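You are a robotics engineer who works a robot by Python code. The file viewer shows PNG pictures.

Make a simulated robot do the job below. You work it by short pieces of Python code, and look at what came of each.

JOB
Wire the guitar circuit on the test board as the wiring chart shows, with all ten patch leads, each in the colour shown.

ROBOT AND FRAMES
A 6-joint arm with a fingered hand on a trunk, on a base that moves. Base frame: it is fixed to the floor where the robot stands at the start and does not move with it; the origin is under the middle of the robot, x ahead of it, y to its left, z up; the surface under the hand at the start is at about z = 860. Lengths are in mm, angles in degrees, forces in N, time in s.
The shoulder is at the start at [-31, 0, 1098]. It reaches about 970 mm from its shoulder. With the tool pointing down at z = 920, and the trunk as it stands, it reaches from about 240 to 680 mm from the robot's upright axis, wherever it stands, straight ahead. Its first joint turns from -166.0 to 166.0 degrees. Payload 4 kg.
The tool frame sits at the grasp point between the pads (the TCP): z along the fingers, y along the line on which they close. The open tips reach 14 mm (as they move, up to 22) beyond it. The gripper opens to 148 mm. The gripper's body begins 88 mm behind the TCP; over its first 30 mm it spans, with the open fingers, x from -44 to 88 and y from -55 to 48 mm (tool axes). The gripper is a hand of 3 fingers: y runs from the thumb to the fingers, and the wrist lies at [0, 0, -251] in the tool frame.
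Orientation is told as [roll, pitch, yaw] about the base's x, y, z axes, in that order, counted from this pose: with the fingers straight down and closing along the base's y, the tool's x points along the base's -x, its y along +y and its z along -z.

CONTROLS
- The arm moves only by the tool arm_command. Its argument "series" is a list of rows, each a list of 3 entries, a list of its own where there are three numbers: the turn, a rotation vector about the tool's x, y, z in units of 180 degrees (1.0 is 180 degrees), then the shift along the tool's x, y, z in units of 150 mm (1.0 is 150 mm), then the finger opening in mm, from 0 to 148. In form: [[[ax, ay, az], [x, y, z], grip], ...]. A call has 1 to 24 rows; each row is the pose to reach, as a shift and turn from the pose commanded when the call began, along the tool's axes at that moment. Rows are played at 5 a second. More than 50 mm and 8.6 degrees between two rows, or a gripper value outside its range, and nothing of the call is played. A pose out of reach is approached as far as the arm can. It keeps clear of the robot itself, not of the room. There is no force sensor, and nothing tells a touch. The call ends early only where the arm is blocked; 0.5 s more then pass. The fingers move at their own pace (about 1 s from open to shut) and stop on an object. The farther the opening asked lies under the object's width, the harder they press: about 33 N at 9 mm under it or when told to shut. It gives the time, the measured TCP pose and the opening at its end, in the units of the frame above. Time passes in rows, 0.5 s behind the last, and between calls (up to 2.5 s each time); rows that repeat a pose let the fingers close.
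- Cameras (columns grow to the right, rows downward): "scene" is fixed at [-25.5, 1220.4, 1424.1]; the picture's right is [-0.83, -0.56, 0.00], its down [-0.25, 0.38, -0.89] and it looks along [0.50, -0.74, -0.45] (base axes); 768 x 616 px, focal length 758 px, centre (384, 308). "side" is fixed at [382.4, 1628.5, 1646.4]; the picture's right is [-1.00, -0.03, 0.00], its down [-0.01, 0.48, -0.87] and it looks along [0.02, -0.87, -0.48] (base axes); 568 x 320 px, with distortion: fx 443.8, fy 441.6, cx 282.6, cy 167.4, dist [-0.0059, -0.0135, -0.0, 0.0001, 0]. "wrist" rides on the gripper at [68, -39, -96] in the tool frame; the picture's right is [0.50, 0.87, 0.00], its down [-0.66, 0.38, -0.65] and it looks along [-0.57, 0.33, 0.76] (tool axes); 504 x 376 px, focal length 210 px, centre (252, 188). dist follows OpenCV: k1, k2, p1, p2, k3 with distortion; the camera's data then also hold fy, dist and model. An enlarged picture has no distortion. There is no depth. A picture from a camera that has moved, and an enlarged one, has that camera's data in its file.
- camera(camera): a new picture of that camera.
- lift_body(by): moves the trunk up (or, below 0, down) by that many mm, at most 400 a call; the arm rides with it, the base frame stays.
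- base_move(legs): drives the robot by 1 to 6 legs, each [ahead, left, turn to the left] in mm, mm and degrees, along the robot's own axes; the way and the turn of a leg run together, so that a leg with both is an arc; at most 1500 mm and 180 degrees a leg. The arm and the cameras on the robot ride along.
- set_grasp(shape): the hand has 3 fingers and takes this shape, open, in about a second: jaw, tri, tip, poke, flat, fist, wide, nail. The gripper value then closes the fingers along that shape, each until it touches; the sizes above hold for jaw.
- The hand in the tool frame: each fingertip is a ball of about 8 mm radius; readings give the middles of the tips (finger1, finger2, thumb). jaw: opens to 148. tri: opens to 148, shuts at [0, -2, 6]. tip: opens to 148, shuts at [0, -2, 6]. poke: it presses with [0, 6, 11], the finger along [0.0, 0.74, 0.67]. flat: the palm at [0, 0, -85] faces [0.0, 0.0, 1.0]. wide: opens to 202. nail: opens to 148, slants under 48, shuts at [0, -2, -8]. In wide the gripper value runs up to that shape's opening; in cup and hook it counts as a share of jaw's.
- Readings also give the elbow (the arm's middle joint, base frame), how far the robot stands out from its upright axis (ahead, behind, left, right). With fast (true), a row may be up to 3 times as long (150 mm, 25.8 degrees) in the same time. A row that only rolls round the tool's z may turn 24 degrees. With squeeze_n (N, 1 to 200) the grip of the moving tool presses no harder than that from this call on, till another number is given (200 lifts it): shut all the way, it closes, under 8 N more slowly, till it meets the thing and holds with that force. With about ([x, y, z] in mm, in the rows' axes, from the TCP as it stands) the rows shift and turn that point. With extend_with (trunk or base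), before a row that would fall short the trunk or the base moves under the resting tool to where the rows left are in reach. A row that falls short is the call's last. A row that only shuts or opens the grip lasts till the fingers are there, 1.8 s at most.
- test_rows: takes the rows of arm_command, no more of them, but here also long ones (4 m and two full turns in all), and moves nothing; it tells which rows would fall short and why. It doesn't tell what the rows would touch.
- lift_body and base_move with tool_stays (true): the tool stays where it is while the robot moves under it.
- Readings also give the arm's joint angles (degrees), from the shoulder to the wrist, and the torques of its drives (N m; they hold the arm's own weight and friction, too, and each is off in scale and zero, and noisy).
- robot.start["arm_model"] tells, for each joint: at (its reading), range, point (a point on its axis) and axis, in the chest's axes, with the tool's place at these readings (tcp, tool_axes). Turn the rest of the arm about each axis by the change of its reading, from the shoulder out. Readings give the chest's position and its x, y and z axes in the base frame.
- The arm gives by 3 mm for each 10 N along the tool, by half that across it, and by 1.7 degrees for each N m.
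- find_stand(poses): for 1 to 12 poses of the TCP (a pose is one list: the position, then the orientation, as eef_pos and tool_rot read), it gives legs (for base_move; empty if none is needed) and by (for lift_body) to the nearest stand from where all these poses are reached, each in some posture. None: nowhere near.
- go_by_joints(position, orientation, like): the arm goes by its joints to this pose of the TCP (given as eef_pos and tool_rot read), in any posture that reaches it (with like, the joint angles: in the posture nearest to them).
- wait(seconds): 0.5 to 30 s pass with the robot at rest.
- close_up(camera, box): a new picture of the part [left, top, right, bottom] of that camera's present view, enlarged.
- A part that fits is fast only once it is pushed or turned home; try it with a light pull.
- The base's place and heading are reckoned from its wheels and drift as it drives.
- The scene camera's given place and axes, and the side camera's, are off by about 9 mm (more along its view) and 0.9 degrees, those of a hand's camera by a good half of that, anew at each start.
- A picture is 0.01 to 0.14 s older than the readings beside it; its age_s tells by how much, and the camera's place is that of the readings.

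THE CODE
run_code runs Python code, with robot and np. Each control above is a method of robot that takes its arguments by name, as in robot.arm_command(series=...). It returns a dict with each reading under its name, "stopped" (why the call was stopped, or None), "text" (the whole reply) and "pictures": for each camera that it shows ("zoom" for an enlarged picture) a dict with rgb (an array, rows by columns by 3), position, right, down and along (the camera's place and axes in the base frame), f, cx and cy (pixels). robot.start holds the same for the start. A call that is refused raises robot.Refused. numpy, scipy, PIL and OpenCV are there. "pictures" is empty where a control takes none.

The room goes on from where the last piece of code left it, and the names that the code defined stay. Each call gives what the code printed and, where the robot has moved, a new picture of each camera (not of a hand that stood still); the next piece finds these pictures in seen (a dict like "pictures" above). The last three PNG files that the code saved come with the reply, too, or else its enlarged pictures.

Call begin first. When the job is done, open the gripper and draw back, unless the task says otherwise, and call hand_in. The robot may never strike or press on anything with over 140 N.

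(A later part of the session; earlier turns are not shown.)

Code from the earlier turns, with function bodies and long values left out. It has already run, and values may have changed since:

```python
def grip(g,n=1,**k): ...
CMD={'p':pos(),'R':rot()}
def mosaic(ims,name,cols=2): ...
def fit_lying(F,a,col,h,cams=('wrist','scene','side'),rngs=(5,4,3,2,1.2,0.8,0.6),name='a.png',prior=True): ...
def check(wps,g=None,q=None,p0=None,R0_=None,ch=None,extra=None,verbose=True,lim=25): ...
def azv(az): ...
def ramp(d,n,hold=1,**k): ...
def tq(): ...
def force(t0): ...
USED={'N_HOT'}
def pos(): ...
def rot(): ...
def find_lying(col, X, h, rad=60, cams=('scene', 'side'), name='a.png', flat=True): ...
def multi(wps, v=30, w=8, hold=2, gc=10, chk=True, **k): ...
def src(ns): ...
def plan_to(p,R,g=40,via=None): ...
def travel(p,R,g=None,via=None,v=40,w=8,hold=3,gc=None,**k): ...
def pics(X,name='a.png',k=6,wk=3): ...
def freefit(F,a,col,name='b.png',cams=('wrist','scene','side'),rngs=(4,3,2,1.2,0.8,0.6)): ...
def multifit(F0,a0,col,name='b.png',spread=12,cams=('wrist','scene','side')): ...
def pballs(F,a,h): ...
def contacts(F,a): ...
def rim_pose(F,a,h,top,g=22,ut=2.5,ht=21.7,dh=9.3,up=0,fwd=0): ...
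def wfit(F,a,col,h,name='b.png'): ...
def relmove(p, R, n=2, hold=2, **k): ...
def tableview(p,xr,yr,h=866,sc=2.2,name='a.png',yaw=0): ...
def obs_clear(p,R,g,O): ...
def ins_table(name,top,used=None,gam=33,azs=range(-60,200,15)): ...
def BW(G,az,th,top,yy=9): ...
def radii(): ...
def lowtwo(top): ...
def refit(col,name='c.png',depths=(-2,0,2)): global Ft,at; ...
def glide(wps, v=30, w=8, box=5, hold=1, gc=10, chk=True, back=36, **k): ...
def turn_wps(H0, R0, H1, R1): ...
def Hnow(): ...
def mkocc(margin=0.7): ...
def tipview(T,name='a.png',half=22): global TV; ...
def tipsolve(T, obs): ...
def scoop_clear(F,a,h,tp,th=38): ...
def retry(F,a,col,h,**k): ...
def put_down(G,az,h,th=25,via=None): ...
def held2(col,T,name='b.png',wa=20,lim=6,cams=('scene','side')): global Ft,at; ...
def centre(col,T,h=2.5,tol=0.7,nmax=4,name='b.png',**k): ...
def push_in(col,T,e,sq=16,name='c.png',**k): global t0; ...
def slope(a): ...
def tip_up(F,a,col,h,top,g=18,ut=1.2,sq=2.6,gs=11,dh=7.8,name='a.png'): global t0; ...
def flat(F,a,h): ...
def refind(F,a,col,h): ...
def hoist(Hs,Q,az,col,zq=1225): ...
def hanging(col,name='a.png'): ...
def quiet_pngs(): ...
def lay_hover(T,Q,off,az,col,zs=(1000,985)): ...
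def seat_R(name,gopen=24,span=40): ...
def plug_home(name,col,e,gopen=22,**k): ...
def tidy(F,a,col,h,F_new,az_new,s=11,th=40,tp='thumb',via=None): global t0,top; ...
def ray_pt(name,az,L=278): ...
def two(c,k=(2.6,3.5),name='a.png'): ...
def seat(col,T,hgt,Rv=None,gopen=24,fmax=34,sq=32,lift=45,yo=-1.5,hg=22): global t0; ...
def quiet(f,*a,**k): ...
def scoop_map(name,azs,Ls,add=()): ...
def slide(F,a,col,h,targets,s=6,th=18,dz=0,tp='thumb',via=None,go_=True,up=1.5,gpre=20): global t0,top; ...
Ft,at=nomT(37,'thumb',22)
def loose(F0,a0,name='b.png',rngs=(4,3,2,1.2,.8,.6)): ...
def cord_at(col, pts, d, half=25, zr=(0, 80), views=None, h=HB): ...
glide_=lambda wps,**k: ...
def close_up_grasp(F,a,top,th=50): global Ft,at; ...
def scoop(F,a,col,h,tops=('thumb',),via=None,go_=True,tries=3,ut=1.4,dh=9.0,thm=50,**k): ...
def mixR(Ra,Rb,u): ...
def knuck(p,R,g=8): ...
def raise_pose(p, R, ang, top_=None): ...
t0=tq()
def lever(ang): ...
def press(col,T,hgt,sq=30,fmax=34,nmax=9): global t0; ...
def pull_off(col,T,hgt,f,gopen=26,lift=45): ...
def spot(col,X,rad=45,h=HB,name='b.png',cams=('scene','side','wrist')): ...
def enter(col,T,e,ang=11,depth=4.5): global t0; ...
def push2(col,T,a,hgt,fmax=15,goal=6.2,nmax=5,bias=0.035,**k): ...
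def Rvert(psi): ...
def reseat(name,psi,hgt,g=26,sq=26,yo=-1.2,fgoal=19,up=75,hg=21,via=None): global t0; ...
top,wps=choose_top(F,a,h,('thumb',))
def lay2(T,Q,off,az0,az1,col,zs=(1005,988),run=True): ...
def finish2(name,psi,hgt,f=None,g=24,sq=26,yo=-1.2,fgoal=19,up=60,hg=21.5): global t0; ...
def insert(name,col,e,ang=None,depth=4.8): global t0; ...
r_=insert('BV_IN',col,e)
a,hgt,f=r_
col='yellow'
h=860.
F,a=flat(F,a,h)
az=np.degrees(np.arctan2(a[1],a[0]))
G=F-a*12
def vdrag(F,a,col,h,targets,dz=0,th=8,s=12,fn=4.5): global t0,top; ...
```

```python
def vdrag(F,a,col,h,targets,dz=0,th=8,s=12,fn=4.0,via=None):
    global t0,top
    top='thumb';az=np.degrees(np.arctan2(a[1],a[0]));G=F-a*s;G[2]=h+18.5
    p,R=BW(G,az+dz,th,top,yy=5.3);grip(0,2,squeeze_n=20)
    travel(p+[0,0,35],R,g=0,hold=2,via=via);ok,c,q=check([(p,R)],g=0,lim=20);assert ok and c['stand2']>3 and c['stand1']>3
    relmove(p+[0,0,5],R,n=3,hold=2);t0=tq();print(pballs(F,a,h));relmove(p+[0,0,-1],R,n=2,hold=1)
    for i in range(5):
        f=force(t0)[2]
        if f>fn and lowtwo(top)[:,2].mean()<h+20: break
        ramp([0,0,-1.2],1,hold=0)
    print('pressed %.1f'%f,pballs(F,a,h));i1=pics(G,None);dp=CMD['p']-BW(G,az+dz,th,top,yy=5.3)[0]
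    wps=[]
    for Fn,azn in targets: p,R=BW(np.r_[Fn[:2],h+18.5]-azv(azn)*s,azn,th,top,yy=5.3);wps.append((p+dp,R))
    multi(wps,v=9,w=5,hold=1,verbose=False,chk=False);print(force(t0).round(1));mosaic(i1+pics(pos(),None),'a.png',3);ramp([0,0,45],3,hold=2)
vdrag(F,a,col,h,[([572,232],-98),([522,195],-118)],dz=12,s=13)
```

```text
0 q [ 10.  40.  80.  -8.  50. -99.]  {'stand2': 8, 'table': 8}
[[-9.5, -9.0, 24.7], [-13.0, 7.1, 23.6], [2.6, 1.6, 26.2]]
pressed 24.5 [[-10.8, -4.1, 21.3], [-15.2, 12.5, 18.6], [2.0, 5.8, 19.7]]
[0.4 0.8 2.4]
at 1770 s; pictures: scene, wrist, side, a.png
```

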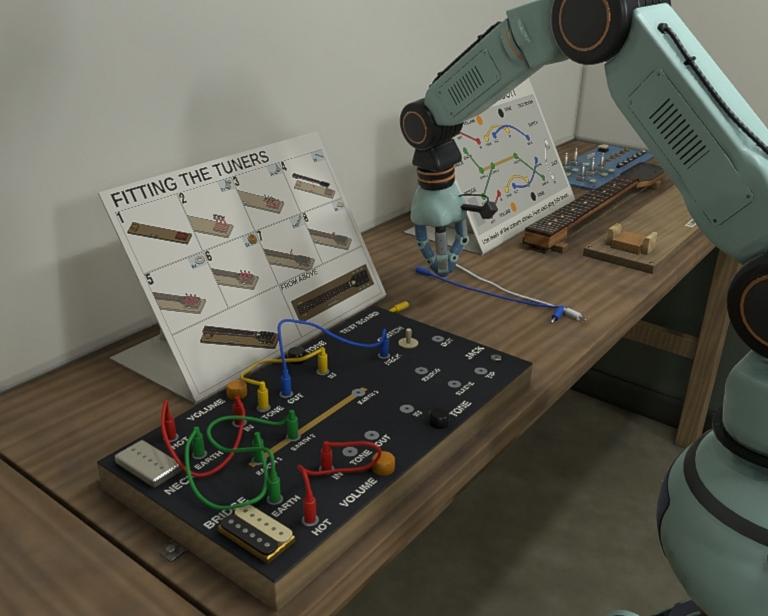

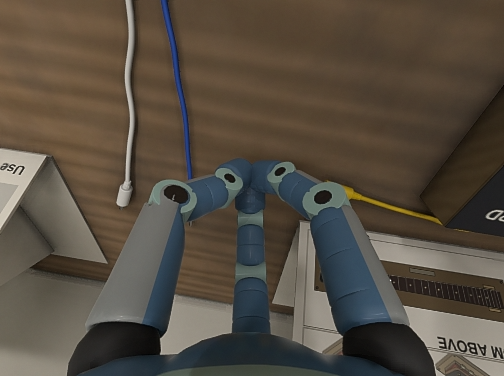

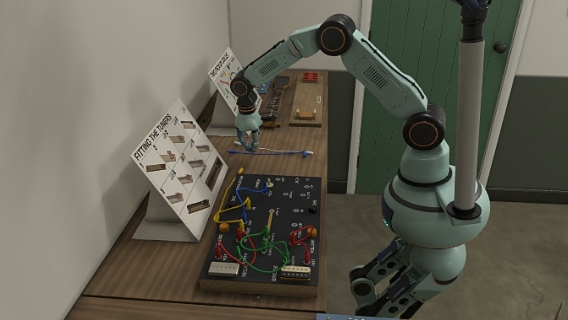

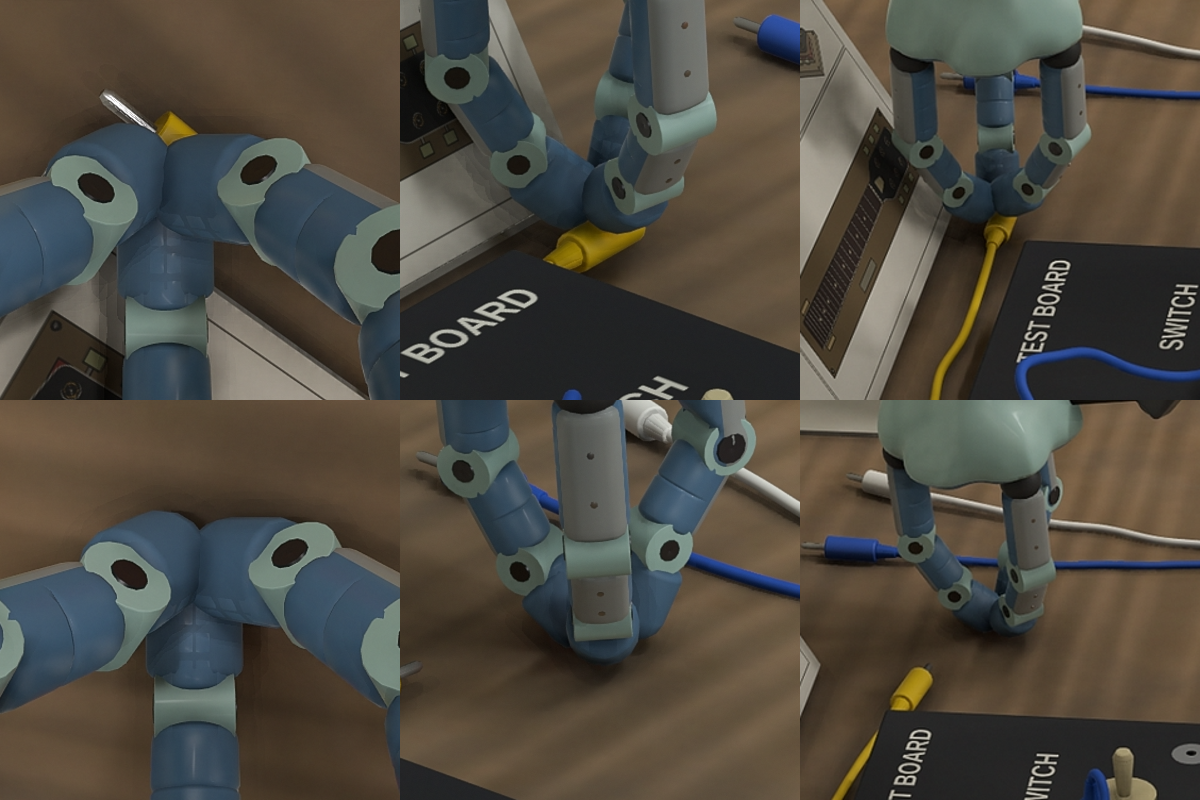

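```python
ramp([0,0,40],2,hold=1,g=36,squeeze_n=200)
F,a=find_lying(col,[572,270],h+6,rad=35,cams=('scene','side'),name='a.png');F,a=flat(F,a,h);az=np.degrees(np.arctan2(a[1],a[0]))
G=F-a*12;G[2]=h+10
for dz in (0,10,20):
    p,R=BW(G,az+dz,18,'thumb',yy=10.5);wps=plan_to(p+[0,0,45],R,36);q=check(wps,g=36,verbose=False)[2];check([(p,R)],g=20,q=q,p0=p+[0,0,45],R0_=R,lim=40)
```

```text
fit F [560.42 264.77 865.97] a [-0.24 -0.97 -0.  ] [[28, 21, 0, 0], [28, 17, 0, 0]] 0.14
az -104
0 q [  6.  40.  83. -21.  53. -68.]  {'stand2': 11, 'table': 0, 'board': 33}
0 q [  6.  38.  86. -23.  49. -76.]  {'stand2': 15, 'table': 0, 'board': 39}
0 q [  7.  37.  89. -24.  44. -84.]  {'stand2': 19, 'table': 0}
at 1771 s; pictures: scene, wrist, side, a.png
```

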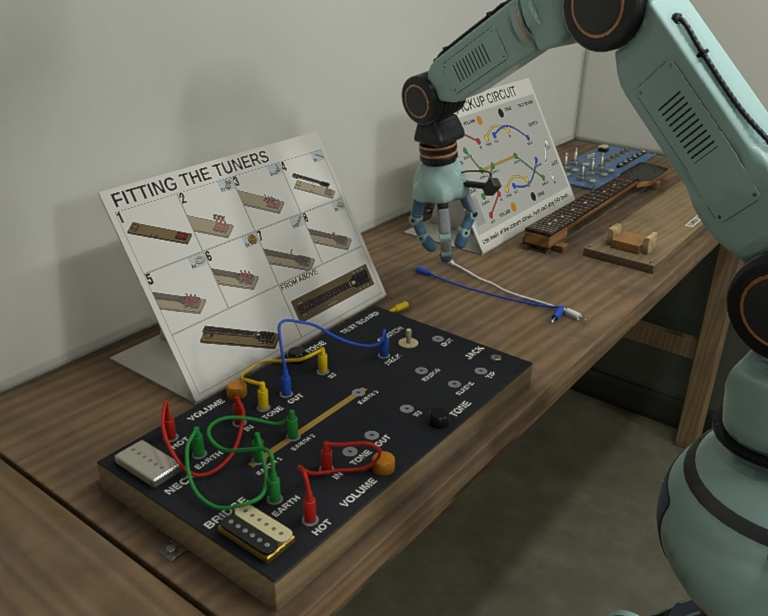

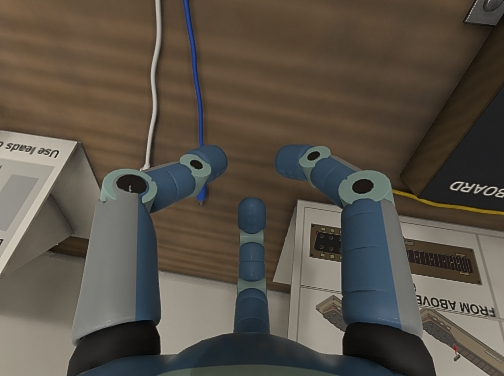

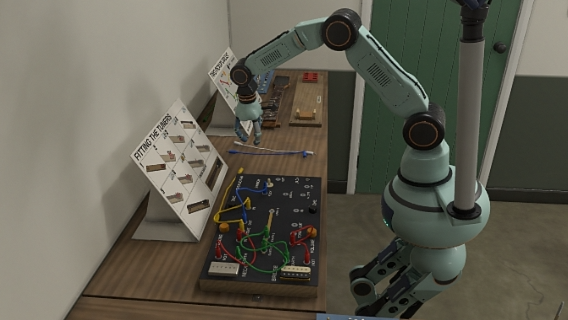

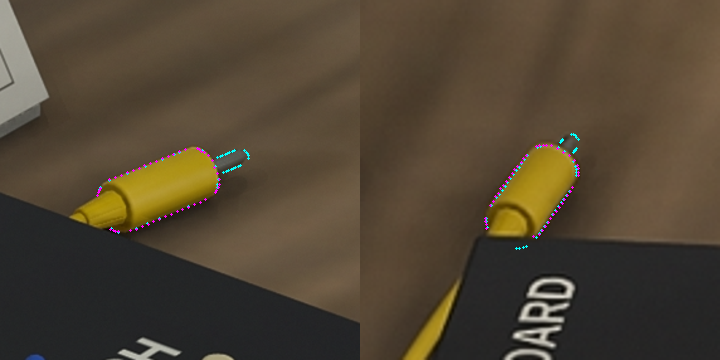

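```python
F,a,ok=slide(F,a,col,h,[([548,225],-104),([522,190],-106)],s=12,th=18,dz=5,via=[]);print(ok)
az=np.degrees(np.arctan2(a[1],a[0]));ok2,cc,q=check([rim_pose(F,a,h,'thumb'),BW(F-a*22+[0,0,5],az,44,'thumb')],g=14,lim=40)
two(F+[20,60,10],k=(4,5),name='b.png')
```

```text
fit F [561.86 264.21 866.  ] a [-0.23 -0.97 -0.  ] [[10, 8, 0, 0]] 0.04
[[-10.3, -15.9, 18.3], [-14.0, 20.3, 18.1], [17.3, 5.2, 28.3]]
down [0.8 0.9 5.8] [[-11.0, -17.9, 8.8], [-14.4, 16.4, 10.7], [16.2, 1.6, 19.1]]
[11.9 13.4 10.8]
[11.9 12.6 10.8] [0.5 0.5 0.9]
fit F [528.05 184.71 866.  ] a [-0.25 -0.97 -0.  ] [[28, 16, 0, 0]] 0.16
True
0 q [ 14.  37.  87. -19.  49. -75.]  {'table': 3}
1 q [  4.  45.  84. -48.  64. -48.]  {'stand2': 28, 'table': 1}
at 1782 s; pictures: scene, wrist, side, a.png, b.png
```

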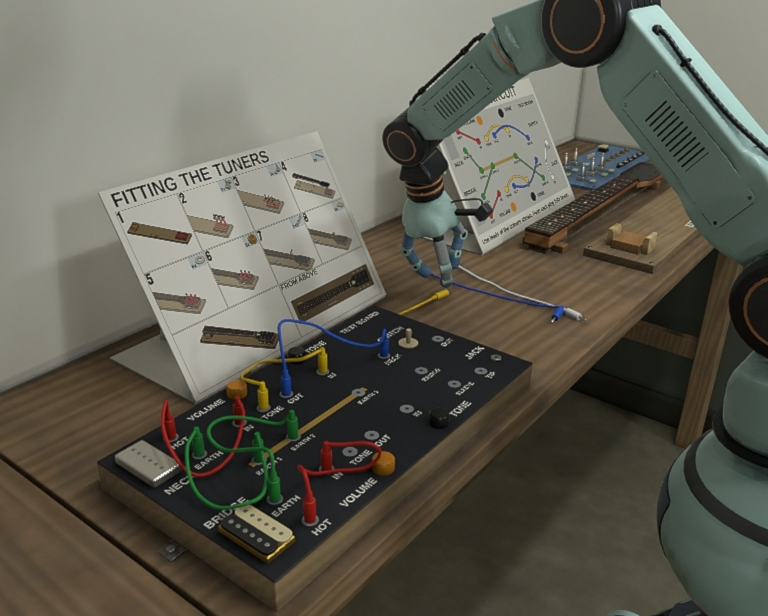

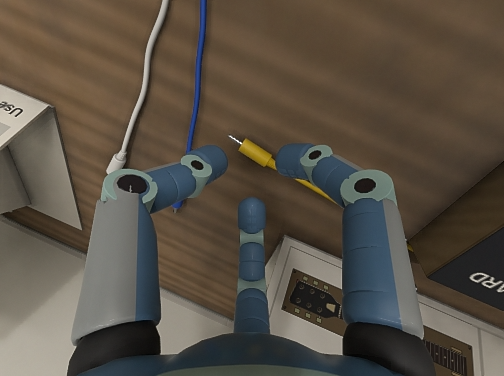

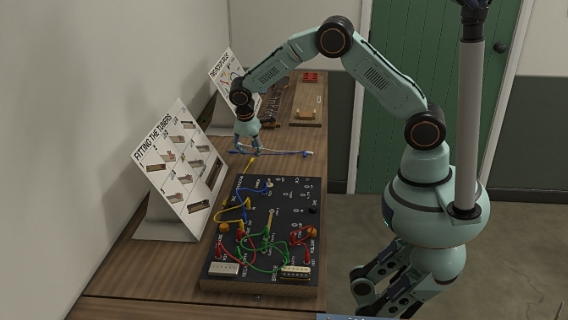

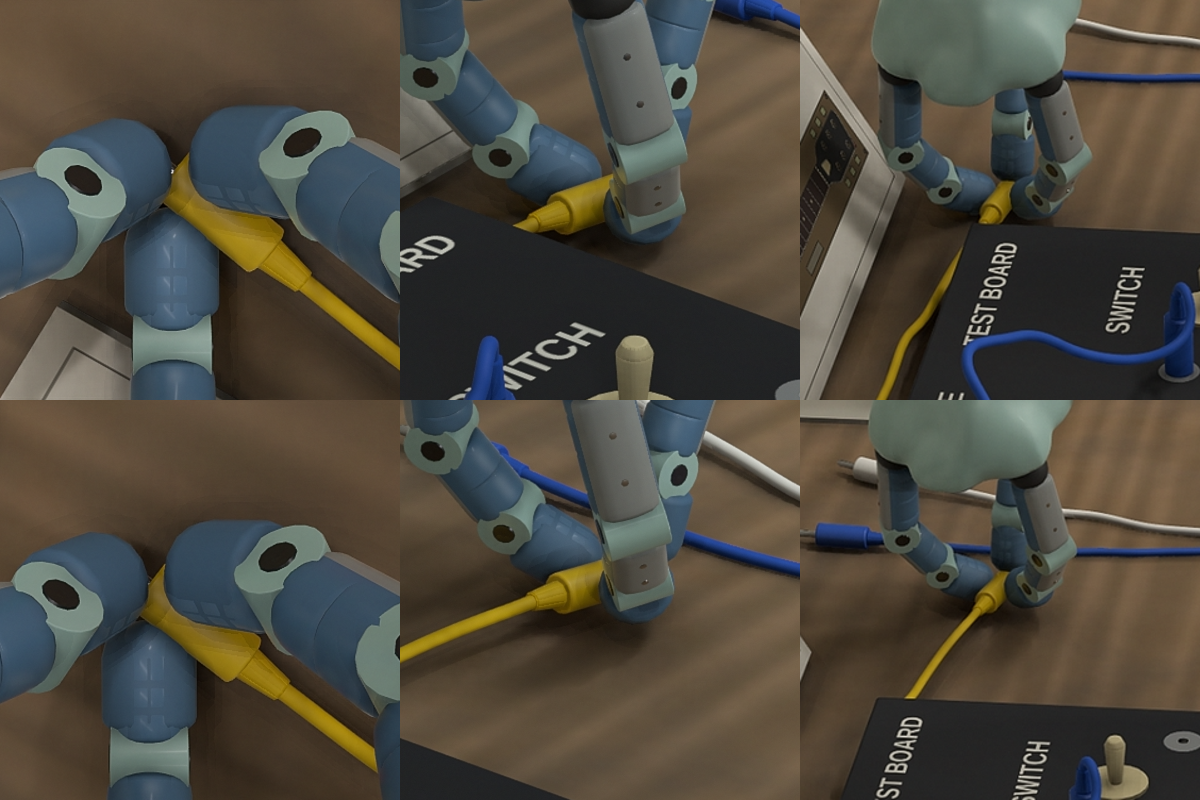

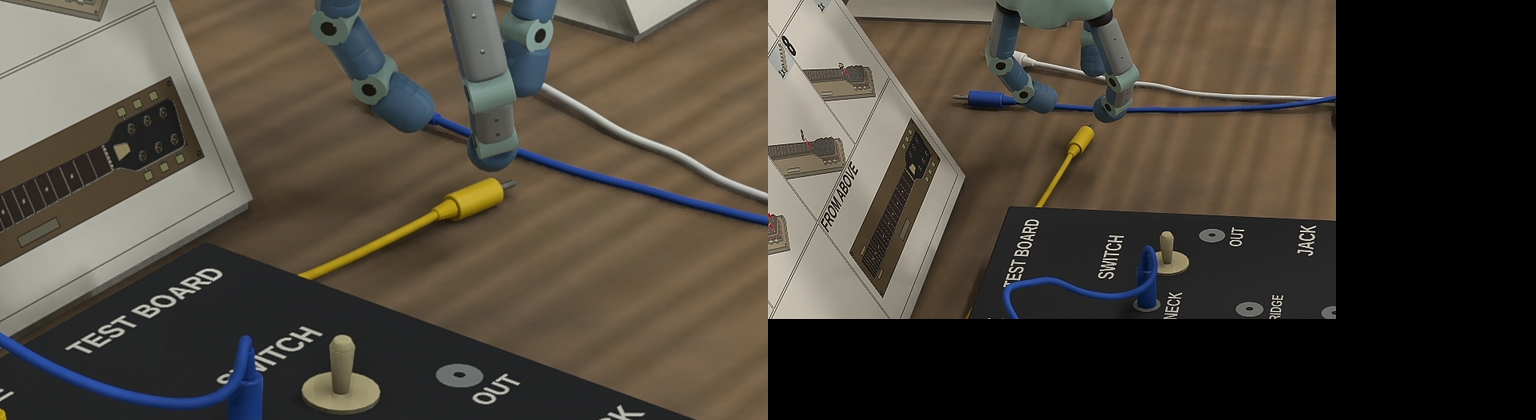

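```python
F,a,ok=scoop(F,a,col,h,go_=False,thm=44);print(ok);quiet_pngs()
ins_table('BV_TONE','thumb');ins_table('BT_IN','thumb',used=USED|{'BV_TONE'})
scoop_map('BV_TONE',(-100,-95,-90,-85,-80),(200,230,266))
```

```text
fit F [529.06 183.89 866.  ] a [-0.25 -0.97 -0.  ] [[14, 4, 0, 0]] 0.07
 pressed 3.7 [[-26.9, -16.8, 11.8], [-27.6, 16.5, 12.1], [-0.2, -1.0, 21.2]]
F [529.3 183.3 865.1] slope 16.1 az -103.0 [[19, 7, 0, 0], [1, 0, 0, 0], [14, 4, 0, 0]] 0.13
  s [25.7 25.5  0.6] dist [16.  17.3 15.3] gaps [ 97.  88. 175.] angle to tool 57 r [14.9 16.6 17.2]
 tipped, force 2.9
 closed 4.3 [[-22.3, -17.1, 12.0], [-23.1, 14.7, 12.3], [5.0, -1.1, 20.0]]
F [528.1 182.5 864.7] slope 15.6 az -102.4 [[17, 4, 0, 0], [0, 6, 0, 0], [15, 4, 0, 0]] 0.19
  s [25.8 25.5  1.1] dist [16.1 15.8 15.6] gaps [ 91.  84. 184.] angle to tool 57 r [15.  14.9 16.5]
try 0 ok
tilt 44
tilt1 [15.  13.8 15. ] [ 1.  -0.1 -2. ]
g8 [15.  13.8 13.8]
tilt2 [15.  13.8 13.8] [ 1.   0.3 -1.5] [17.8 17.6]
g5 [14.1 13.6 11.3]
lifted [10.9 11.6  7.7]
g2 [10.9 11.6  7.7]
F [528.8 180.1 886.9] slope 8.6 az -107.0 [[6, 8, 0, 0], [0, 9, 0, 0], [0, 3, 0, 0]] 0.12
  s [24.  24.7 15.9] dist [13.4 13.1 15. ] gaps [ 93.  89. 178.] angle to tool 38 r [10.9 11.6  7.7]
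True
BV_TONE -60:5(BV_IN)/6(BV_IN) -45:7(kBV)/10(kBV) -30:-2(kBV)/4(kBV) -15:-6(kBV)/1(kBV) 0:-7(kBV)/0(kBV) 15:-4(kBV)/-4(BV_IN) 30:5(kBV)/-7(BV_IN) 45:10(BV_IN)/0(BV_IN) 60:14(kBV)/6(BV_IN) 75:ok 90:9(kBV)/4(kBV) 105:9(kBV)/1(kBV) 120:11(kBV)/0(kBV) 135:8(BV_IN)/-4(BV_IN) 150:5(BV_IN)/-7(BV_IN) 165:2(BV_IN)/0(BV_IN) 180:0(E2)/6(BV_IN) 195:-12(E2)/10(kBV)
BT_IN -60:ok -45:7(kBT)/9(kBT) -30:-2(kBT)/4(kBT) -15:-7(kBT)/0(kBT) 0:-9(kBT)/0(kBT) 15:-5(kBT)/2(kBT) 30:3(kBT)/7(kBT) 45:ok 60:ok 75:ok 90:8(kBT)/4(kBT) 105:8(kBT)/0(kBT) 120:10(kBT)/0(kBT) 135:13(kBT)/2(kBT) 150:17(kBT)/7(kBT) 165:ok 180:ok 195:ok
-100 [(200, (343, 477), 13), (230, (338, 447), 35), (266, (331, 412), 62)]
-95 [(200, (360, 475), 15), (230, (358, 445), 39), (266, (354, 409), 46)]
-90 [(200, (378, 474), 20), (230, (378, 444), 38), (266, (378, 408), 33)]
-85 [(200, (395, 475), 27), (230, (398, 445), 27), (266, (401, 409), 15)]
-80 [(200, (412, 477), 35), (230, (418, 447), 15), (266, (424, 412), 0)]
at 1792 s; pictures: scene, wrist, side, c.png, a.png, b.png
```

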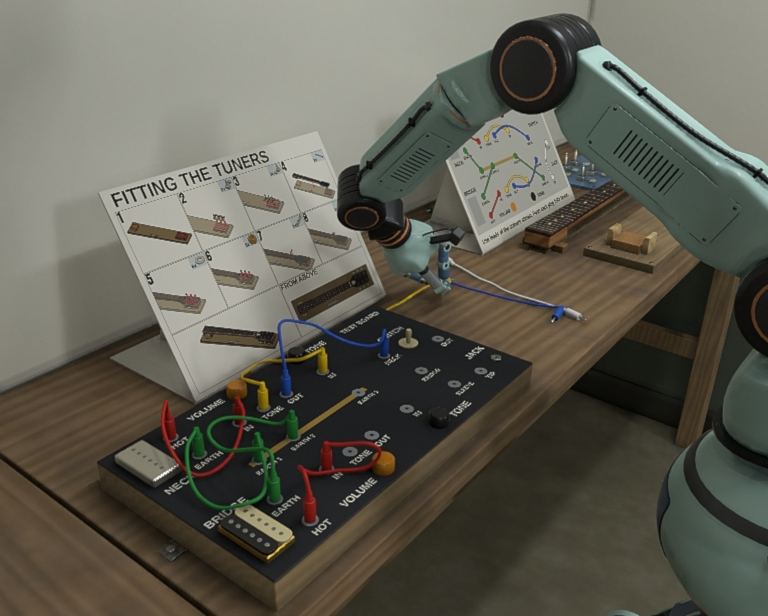

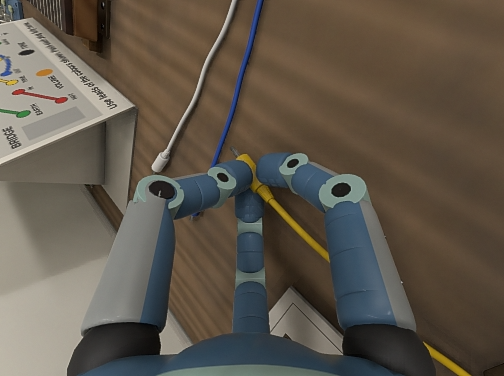

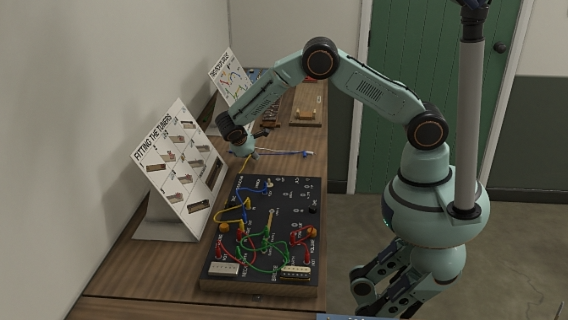

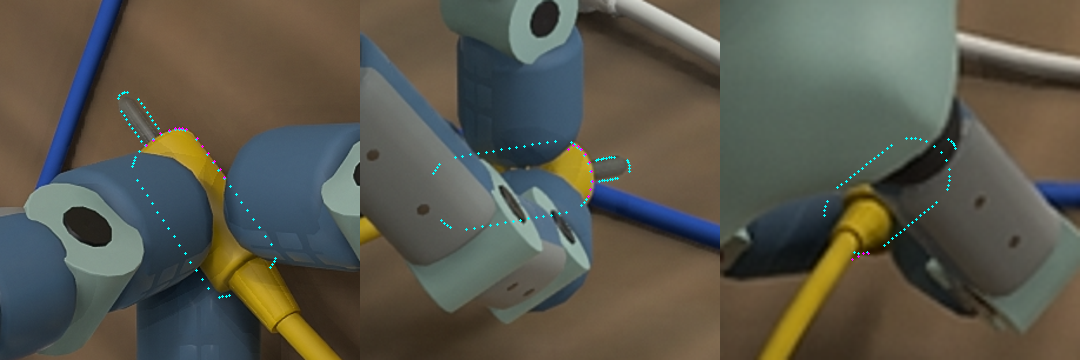

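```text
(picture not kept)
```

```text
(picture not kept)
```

```python
def tip_up(F,a,col,h,top,g=18,ut=1.2,sq=2.6,gs=11,dh=7.8,name='a.png'):
    global t0
    kw=dict(g=g,ut=ut,ht=20.3,dh=dh);it={'f1':0,'f2':1,'thumb':2}[top]
    relmove(*rim_pose(F,a,h,top,up=11,**kw),n=3,g=g,squeeze_n=200)
    F1,a1,info=fit_lying(F,a,col,h+6,cams=['wrist'],name=None)
    if np.sum(info['n'])>=13 and np.linalg.norm(F1-F)<4: F=F+(F1-F)*(1 if np.sum(info['n'])>=20 else .6)
    t0=tq();relmove(*rim_pose(F,a,h,top,up=-1.0,**kw),hold=1)
    for i in range(4):
        f=force(t0)[2]
        if f>7 or (f>3.5 and lowtwo(top)[:,2].mean()<h+11): break
        ramp([0,0,-1.3],1,hold=0)
    print(' pressed %.1f'%f,pballs(F,a,h));d=np.r_[a[:2],0]/np.linalg.norm(a[:2]);b=np.radians(12)
    for i in range(4):
        ramp(d*(3.9 if i==0 else 1.3)+[0,0,-0.5 if i==0 else 0],2 if i==0 else 1,hold=0)
        F2,a2,info=multifit(F+d*1.5,d*np.cos(b)-[0,0,np.sin(b)],col,name=None,spread=7);s,gp=contacts(F2,a2)
        if slope(a2)>13 or s[it]<-4.5: break
    i1=pics(F-a*8,None)
    if slope(a2)<11: mosaic(i1,name,3);return F2,a2,'slipped' if s[it]<-4.5 else 'stuck'
    f=force(t0)[2];hb=lowtwo(top)[:,2].mean()-h;print(' tipped, force %.1f, tips at %.1f'%(f,hb))
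    if f<7: ramp([0,0,-1.2-np.clip(hb-10.5,0,1.5)],1,hold=0)
    grip(gs,1,squeeze_n=sq);print(' closed %.1f'%force(t0)[2],pballs(F,a,h))
    F2,a2,info=freefit(F2,a2,col,name='c.png',rngs=(3,2,1.2,.8,.6));s,gp=contacts(F2,a2);i2=pics(F-a*8,None);mosaic(i1+i2,name,3)
    if gp.max()>181: return F2,a2,'sank'
    return F2,a2,'ok'
Fn=pos()+rot()@Ft;put_down((Fn-azv(-105)*22)[:2],-105,h)
F,a=find_lying(col,Fn[:2]+[3,12],h+6,rad=35,cams=('wrist','scene'),name=None);F,a=flat(F,a,h)
p,R=rim_pose(F,a,h,'thumb',up=35);multi([(p,R)],g=36,hold=2,chk=False,verbose=False);F,a=wfit(F,a,col,h,None)
F,a,ok=scoop(F,a,col,h,go_=False,thm=44,dh=9.3);print(ok);quiet_pngs()
```

```text
fit F [530.28 172.3  864.91] a [-0.21 -0.98 -0.  ] [[24, 0, 0, 0], [28, 21, 0, 0]] 0.27
az -102
fit F [530.58 173.59 866.  ] a [-0.21 -0.98 -0.  ] [[27, 8, 0, 0]] 0.03
fit F [531.26 173.6  866.  ] a [-0.21 -0.98 -0.  ] [[12, 4, 0, 0]] 0.12
 pressed 6.4 [[-27.0, -19.4, 10.2], [-27.6, 15.0, 9.9], [1.6, -1.1, 18.8]]
F [532.4 171.8 862.9] slope 15.7 az -94.6 [[20, 5, 0, 0], [3, 8, 0, 0], [18, 10, 0, 0]] 0.23
  s [28.4 24.5  2.2] dist [17.3 16.9 15.8] gaps [ 99.  80. 182.] angle to tool 57 r [16.9 16.1 15.7]
 tipped, force 6.1, tips at 10.3
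 closed 7.7 [[-21.7, -17.1, 11.0], [-22.9, 15.0, 9.6], [6.2, -0.6, 20.2]]
F [530.  171.1 864.8] slope 16.2 az -100.8 [[18, 4, 0, 0], [0, 8, 0, 0], [15, 6, 0, 0]] 0.18
  s [25.6 25.5  0.9] dist [16.  16.3 15.8] gaps [ 99.  92. 169.] angle to tool 56 r [14.5 15.9 17.7]
try 0 ok
tilt 44
tilt1 [14.5 15.1 13.3] [ 0.8  0.4 -1.8]
g8 [13.9 15.1 13.3]
tilt2 [13.9 14.2 13.3] [ 1.3  0.2 -2.1] [15.6 15.5]
g5 [13.4 13.9 11.8]
lifted [11.9 13.2 10.5]
g2 [11.9 13.2  9.3]
F [538.5 161.3 874.9] slope 10.9 az -102.5 [[8, 7, 0, 0], [0, 0, 0, 0], [0, 0, 0, 0]] 0.23
  s [32.2 32.5 21.2] dist [22.6 10.2 25.7] gaps [ 61.  51. 248.] angle to tool 35 r [11.9 13.2  9.3]
fit not used
True
at 1808 s; pictures: scene, wrist, side, c.png, a.png, b.png
```

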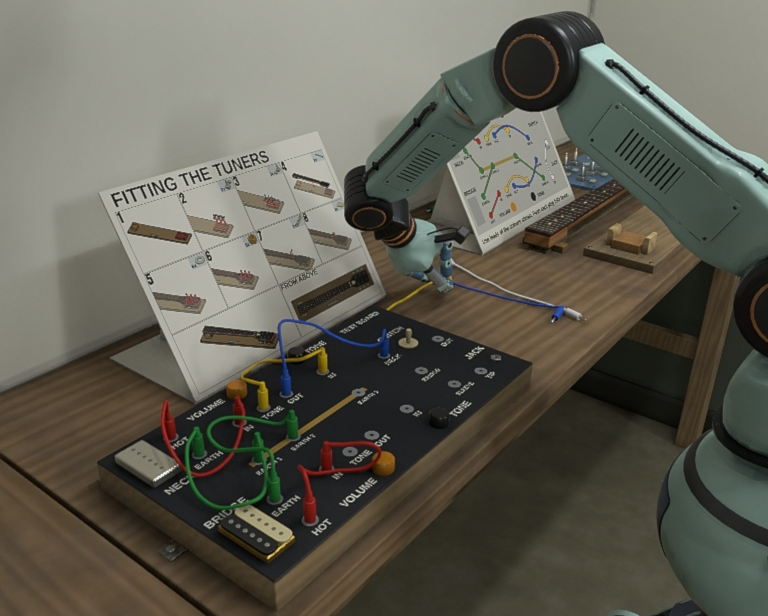

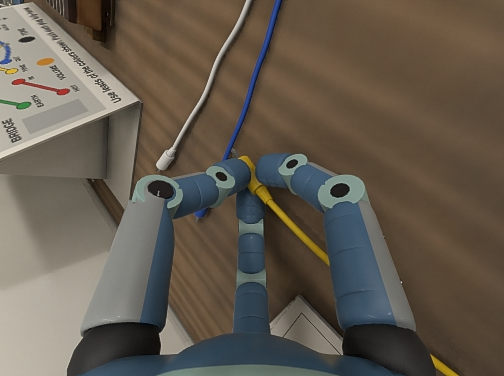

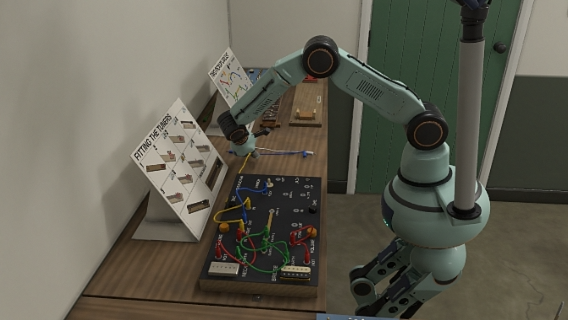

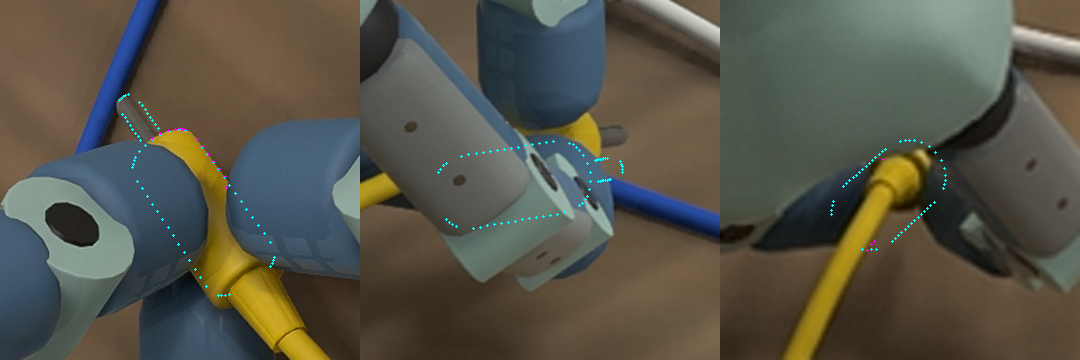

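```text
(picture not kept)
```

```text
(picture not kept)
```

```python
print(pos(), rot())
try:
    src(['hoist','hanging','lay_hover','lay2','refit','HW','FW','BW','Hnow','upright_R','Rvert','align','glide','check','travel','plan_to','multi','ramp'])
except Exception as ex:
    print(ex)
```

```text
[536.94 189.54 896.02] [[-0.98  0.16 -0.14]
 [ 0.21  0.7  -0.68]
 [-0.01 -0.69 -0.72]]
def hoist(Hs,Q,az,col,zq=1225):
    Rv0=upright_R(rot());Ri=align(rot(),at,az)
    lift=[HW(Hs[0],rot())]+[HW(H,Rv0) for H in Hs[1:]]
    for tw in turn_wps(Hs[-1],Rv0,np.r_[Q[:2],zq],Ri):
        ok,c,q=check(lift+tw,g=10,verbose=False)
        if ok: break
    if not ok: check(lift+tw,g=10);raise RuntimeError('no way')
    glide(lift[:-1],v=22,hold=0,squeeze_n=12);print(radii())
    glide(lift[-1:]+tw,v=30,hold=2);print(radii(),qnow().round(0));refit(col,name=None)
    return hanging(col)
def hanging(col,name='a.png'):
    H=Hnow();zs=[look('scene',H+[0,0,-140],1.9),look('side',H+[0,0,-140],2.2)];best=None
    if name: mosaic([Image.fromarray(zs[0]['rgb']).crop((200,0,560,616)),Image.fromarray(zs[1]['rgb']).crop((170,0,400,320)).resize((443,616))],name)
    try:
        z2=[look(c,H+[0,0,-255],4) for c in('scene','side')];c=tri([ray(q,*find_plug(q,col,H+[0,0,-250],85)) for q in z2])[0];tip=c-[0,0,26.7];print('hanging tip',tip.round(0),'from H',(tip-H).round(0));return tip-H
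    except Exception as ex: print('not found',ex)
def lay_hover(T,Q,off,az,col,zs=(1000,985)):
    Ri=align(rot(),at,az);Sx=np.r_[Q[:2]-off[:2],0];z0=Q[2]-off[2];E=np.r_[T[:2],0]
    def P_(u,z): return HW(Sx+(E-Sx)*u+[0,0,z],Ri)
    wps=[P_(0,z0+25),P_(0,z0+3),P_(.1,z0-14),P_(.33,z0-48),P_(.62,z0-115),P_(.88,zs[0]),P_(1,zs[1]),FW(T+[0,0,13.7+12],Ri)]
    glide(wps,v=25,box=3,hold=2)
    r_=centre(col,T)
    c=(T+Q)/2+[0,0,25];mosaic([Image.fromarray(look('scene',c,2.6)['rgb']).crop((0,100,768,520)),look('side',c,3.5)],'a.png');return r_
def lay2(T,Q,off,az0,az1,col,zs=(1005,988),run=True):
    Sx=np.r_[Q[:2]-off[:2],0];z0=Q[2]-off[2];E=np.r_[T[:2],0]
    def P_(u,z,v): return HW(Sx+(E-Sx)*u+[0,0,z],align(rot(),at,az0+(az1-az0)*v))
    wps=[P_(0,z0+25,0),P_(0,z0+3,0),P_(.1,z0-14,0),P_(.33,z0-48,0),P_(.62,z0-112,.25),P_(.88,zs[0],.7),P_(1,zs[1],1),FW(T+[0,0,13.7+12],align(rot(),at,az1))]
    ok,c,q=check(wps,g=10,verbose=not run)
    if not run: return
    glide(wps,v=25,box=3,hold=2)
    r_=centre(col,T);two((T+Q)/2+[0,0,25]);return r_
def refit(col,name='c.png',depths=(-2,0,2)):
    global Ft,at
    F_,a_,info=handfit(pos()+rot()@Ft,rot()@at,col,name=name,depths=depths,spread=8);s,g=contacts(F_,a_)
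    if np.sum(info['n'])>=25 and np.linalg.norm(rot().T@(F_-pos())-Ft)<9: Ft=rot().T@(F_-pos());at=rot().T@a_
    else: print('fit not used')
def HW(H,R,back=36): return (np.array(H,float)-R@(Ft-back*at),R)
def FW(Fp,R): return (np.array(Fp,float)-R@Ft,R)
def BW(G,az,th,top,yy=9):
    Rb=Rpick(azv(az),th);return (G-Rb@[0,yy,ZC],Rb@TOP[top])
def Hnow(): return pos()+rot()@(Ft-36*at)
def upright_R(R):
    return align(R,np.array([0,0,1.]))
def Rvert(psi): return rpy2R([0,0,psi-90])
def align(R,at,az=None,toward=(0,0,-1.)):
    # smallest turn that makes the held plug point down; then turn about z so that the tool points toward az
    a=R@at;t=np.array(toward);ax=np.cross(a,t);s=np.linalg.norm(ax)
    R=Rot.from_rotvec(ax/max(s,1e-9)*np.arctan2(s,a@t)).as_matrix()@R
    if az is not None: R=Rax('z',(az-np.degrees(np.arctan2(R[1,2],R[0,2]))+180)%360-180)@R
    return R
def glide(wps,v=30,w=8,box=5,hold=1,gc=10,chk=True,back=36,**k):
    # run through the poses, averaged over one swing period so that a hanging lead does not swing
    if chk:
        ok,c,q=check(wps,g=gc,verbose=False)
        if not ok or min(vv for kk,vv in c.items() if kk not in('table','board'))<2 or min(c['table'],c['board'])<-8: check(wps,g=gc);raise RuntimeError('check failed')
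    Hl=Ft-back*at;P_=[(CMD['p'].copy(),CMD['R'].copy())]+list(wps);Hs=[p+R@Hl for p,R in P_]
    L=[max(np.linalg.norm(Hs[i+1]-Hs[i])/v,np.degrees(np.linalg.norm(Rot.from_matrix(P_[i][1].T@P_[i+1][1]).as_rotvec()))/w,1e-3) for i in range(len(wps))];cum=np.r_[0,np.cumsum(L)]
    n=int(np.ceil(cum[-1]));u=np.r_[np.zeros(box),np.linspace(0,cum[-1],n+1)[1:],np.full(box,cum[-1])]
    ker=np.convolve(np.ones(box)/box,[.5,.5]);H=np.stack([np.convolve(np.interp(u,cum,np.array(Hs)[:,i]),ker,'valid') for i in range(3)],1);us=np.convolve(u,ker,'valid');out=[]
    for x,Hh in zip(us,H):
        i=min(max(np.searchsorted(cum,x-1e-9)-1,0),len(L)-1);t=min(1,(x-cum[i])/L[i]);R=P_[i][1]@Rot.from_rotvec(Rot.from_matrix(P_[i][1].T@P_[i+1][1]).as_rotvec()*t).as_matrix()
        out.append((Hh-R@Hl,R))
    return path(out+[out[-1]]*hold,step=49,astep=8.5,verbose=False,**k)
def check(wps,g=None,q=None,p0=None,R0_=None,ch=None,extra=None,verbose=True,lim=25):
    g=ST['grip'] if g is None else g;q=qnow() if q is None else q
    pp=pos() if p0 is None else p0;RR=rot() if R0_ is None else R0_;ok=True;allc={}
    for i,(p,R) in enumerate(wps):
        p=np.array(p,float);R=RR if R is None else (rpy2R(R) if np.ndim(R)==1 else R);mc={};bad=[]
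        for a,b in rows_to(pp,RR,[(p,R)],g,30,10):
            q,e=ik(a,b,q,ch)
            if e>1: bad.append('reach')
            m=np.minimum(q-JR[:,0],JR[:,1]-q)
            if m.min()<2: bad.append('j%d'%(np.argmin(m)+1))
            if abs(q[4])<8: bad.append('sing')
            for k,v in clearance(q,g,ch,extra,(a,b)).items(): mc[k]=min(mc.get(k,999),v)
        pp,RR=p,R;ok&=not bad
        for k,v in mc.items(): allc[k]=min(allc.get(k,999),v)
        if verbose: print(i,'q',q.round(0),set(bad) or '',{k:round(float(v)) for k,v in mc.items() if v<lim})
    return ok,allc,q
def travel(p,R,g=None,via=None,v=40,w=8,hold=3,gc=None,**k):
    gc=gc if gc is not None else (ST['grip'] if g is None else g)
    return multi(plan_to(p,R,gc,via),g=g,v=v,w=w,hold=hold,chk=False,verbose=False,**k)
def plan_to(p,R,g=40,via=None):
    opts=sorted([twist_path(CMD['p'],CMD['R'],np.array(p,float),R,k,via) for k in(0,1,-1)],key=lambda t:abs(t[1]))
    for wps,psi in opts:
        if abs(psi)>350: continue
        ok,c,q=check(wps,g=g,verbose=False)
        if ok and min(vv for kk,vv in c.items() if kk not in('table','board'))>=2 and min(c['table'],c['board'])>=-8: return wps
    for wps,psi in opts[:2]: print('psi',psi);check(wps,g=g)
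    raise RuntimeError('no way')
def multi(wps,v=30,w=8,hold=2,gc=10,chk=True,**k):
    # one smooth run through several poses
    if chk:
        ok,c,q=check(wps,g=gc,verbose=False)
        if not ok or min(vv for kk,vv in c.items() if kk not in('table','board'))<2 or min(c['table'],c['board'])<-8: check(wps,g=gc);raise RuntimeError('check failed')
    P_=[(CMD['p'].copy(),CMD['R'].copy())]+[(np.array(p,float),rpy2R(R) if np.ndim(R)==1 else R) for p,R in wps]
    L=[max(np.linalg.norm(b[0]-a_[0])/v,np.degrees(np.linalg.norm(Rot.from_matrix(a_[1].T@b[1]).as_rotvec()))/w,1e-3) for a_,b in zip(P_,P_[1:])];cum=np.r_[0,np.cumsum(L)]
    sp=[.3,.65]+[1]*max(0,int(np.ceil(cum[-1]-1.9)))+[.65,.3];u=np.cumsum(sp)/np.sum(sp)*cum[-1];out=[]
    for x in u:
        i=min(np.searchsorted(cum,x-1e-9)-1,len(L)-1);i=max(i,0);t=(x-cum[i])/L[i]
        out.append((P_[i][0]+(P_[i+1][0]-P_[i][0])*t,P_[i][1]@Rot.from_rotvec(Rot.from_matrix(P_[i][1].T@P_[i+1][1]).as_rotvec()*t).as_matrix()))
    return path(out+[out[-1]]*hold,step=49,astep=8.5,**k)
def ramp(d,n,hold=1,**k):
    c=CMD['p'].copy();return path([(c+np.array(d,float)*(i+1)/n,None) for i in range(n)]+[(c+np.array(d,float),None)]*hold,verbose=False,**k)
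at 1808 s; pictures: none, as the robot has not moved
```

```python
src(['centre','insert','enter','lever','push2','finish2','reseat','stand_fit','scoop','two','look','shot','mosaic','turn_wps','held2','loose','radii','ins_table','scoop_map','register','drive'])
two(np.array([480,430,920.]),1.5,'a.png')
```

```text
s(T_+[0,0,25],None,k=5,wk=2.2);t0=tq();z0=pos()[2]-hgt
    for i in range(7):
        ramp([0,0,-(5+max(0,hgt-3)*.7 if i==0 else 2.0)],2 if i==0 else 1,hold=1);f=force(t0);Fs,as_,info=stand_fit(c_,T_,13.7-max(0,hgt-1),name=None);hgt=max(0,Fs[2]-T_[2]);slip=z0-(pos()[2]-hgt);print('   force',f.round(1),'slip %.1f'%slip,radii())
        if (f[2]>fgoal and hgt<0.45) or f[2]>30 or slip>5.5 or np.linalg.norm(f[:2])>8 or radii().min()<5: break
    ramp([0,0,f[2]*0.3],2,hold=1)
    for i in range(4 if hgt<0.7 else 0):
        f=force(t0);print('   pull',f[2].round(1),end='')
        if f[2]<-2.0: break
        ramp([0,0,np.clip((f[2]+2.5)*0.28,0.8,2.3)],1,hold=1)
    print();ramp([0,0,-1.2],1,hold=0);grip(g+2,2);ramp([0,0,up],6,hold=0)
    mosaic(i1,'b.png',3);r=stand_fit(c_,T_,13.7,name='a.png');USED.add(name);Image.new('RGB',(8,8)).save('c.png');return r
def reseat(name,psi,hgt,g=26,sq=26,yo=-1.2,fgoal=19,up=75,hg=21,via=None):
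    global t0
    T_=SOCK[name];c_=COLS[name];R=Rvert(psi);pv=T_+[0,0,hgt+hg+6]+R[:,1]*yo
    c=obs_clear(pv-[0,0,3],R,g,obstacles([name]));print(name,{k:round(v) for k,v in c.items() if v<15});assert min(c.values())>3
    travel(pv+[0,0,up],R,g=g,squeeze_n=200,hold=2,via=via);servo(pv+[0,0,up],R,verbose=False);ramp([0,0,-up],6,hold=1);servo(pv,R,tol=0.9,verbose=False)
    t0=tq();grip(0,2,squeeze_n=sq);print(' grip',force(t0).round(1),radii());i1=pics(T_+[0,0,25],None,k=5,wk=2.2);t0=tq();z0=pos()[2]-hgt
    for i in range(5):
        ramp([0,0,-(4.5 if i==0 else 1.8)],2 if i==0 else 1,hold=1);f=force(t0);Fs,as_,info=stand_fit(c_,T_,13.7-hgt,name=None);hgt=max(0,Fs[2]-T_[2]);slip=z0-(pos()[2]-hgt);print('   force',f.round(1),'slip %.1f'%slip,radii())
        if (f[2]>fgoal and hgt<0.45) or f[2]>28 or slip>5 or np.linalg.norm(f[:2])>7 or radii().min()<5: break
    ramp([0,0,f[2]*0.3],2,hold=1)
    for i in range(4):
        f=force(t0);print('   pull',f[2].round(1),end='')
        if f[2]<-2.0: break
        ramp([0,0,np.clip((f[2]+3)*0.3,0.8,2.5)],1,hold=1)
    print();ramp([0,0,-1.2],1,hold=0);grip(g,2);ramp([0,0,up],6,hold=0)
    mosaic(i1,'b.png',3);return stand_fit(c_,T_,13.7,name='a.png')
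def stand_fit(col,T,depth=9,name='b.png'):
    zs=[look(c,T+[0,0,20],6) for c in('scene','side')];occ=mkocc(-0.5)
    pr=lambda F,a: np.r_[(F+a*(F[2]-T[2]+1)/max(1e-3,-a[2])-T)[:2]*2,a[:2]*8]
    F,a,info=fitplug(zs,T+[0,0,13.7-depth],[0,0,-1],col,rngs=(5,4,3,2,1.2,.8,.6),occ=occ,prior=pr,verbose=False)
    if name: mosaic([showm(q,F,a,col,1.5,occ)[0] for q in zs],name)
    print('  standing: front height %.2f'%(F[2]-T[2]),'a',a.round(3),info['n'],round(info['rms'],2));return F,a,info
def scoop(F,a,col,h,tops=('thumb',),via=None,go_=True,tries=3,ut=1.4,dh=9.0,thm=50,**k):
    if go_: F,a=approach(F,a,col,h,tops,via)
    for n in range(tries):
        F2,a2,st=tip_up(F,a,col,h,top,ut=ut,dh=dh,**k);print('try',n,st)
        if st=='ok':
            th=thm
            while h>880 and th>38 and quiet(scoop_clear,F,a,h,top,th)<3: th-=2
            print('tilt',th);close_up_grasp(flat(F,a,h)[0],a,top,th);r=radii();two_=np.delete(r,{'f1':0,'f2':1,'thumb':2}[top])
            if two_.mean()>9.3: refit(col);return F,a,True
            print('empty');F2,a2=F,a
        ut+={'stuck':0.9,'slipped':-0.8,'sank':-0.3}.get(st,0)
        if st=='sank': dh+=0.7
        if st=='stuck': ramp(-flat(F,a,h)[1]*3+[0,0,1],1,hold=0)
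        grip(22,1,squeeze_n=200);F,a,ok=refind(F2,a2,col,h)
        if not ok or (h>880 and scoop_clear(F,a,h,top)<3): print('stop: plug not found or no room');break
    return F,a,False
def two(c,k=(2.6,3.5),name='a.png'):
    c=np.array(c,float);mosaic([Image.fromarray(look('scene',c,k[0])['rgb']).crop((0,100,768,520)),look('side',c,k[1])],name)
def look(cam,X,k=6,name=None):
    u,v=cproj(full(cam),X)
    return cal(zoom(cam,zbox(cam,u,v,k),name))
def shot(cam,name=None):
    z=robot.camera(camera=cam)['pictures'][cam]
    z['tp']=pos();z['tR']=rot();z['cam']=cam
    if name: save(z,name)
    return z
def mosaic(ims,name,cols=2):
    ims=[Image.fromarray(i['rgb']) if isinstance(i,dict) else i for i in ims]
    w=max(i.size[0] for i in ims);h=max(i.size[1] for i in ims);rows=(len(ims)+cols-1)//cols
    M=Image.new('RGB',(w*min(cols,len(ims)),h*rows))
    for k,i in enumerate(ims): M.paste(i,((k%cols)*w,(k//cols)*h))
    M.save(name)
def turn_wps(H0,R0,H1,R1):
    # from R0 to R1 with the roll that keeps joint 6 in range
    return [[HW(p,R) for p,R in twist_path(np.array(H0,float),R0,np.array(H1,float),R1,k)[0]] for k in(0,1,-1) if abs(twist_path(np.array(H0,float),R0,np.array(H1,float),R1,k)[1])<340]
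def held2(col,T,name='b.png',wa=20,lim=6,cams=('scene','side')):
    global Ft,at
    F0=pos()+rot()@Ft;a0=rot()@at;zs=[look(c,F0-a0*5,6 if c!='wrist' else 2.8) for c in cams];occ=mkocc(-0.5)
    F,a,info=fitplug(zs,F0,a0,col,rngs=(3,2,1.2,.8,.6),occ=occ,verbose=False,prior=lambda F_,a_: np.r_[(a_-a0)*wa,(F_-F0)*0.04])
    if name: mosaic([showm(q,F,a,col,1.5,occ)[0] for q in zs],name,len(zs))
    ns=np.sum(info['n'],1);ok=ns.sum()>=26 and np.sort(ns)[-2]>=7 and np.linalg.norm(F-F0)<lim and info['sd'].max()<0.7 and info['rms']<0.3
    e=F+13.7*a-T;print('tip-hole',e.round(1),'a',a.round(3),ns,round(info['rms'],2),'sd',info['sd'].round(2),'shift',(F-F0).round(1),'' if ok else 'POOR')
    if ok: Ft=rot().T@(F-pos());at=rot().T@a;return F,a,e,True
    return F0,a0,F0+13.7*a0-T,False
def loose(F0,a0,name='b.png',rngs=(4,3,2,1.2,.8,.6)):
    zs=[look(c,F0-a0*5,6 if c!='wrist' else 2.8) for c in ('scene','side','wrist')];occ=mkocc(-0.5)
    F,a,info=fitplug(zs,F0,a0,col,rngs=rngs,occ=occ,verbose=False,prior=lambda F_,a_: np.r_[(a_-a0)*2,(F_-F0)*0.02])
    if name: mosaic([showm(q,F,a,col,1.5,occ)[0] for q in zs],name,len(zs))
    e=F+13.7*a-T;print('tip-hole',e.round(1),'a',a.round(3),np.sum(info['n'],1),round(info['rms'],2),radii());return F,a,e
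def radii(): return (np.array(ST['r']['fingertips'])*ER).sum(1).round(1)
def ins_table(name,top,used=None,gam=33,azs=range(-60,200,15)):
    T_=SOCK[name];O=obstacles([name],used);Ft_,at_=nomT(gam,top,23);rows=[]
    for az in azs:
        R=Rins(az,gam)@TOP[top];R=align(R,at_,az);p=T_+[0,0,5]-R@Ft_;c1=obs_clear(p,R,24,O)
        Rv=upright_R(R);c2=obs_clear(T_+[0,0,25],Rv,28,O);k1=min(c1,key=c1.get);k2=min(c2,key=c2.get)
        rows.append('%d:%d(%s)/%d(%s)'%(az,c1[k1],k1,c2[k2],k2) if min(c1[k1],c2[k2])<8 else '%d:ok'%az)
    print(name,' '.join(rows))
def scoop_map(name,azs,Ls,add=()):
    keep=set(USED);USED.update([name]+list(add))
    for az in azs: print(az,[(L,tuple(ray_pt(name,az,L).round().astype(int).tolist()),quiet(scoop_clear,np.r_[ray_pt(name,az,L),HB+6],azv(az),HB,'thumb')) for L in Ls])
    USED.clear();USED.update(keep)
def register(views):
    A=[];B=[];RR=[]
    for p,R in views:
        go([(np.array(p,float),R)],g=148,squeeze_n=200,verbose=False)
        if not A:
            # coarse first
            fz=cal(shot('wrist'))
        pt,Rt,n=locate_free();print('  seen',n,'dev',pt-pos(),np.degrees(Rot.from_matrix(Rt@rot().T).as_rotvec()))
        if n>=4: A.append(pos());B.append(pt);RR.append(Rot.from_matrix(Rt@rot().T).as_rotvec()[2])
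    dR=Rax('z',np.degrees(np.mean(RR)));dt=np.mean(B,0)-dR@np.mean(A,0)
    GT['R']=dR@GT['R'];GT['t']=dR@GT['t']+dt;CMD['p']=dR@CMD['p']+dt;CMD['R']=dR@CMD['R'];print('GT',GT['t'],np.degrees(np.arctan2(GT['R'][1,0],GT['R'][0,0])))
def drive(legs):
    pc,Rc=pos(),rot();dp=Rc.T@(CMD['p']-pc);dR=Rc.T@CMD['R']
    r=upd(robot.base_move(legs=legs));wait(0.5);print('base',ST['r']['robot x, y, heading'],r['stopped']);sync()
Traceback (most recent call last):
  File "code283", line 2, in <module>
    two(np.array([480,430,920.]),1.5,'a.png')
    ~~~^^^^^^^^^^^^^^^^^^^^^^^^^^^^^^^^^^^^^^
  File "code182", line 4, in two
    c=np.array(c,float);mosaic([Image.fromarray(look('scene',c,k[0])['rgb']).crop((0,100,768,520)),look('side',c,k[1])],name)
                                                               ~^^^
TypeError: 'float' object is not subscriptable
at 1808 s; pictures: none, as the robot has not moved
```

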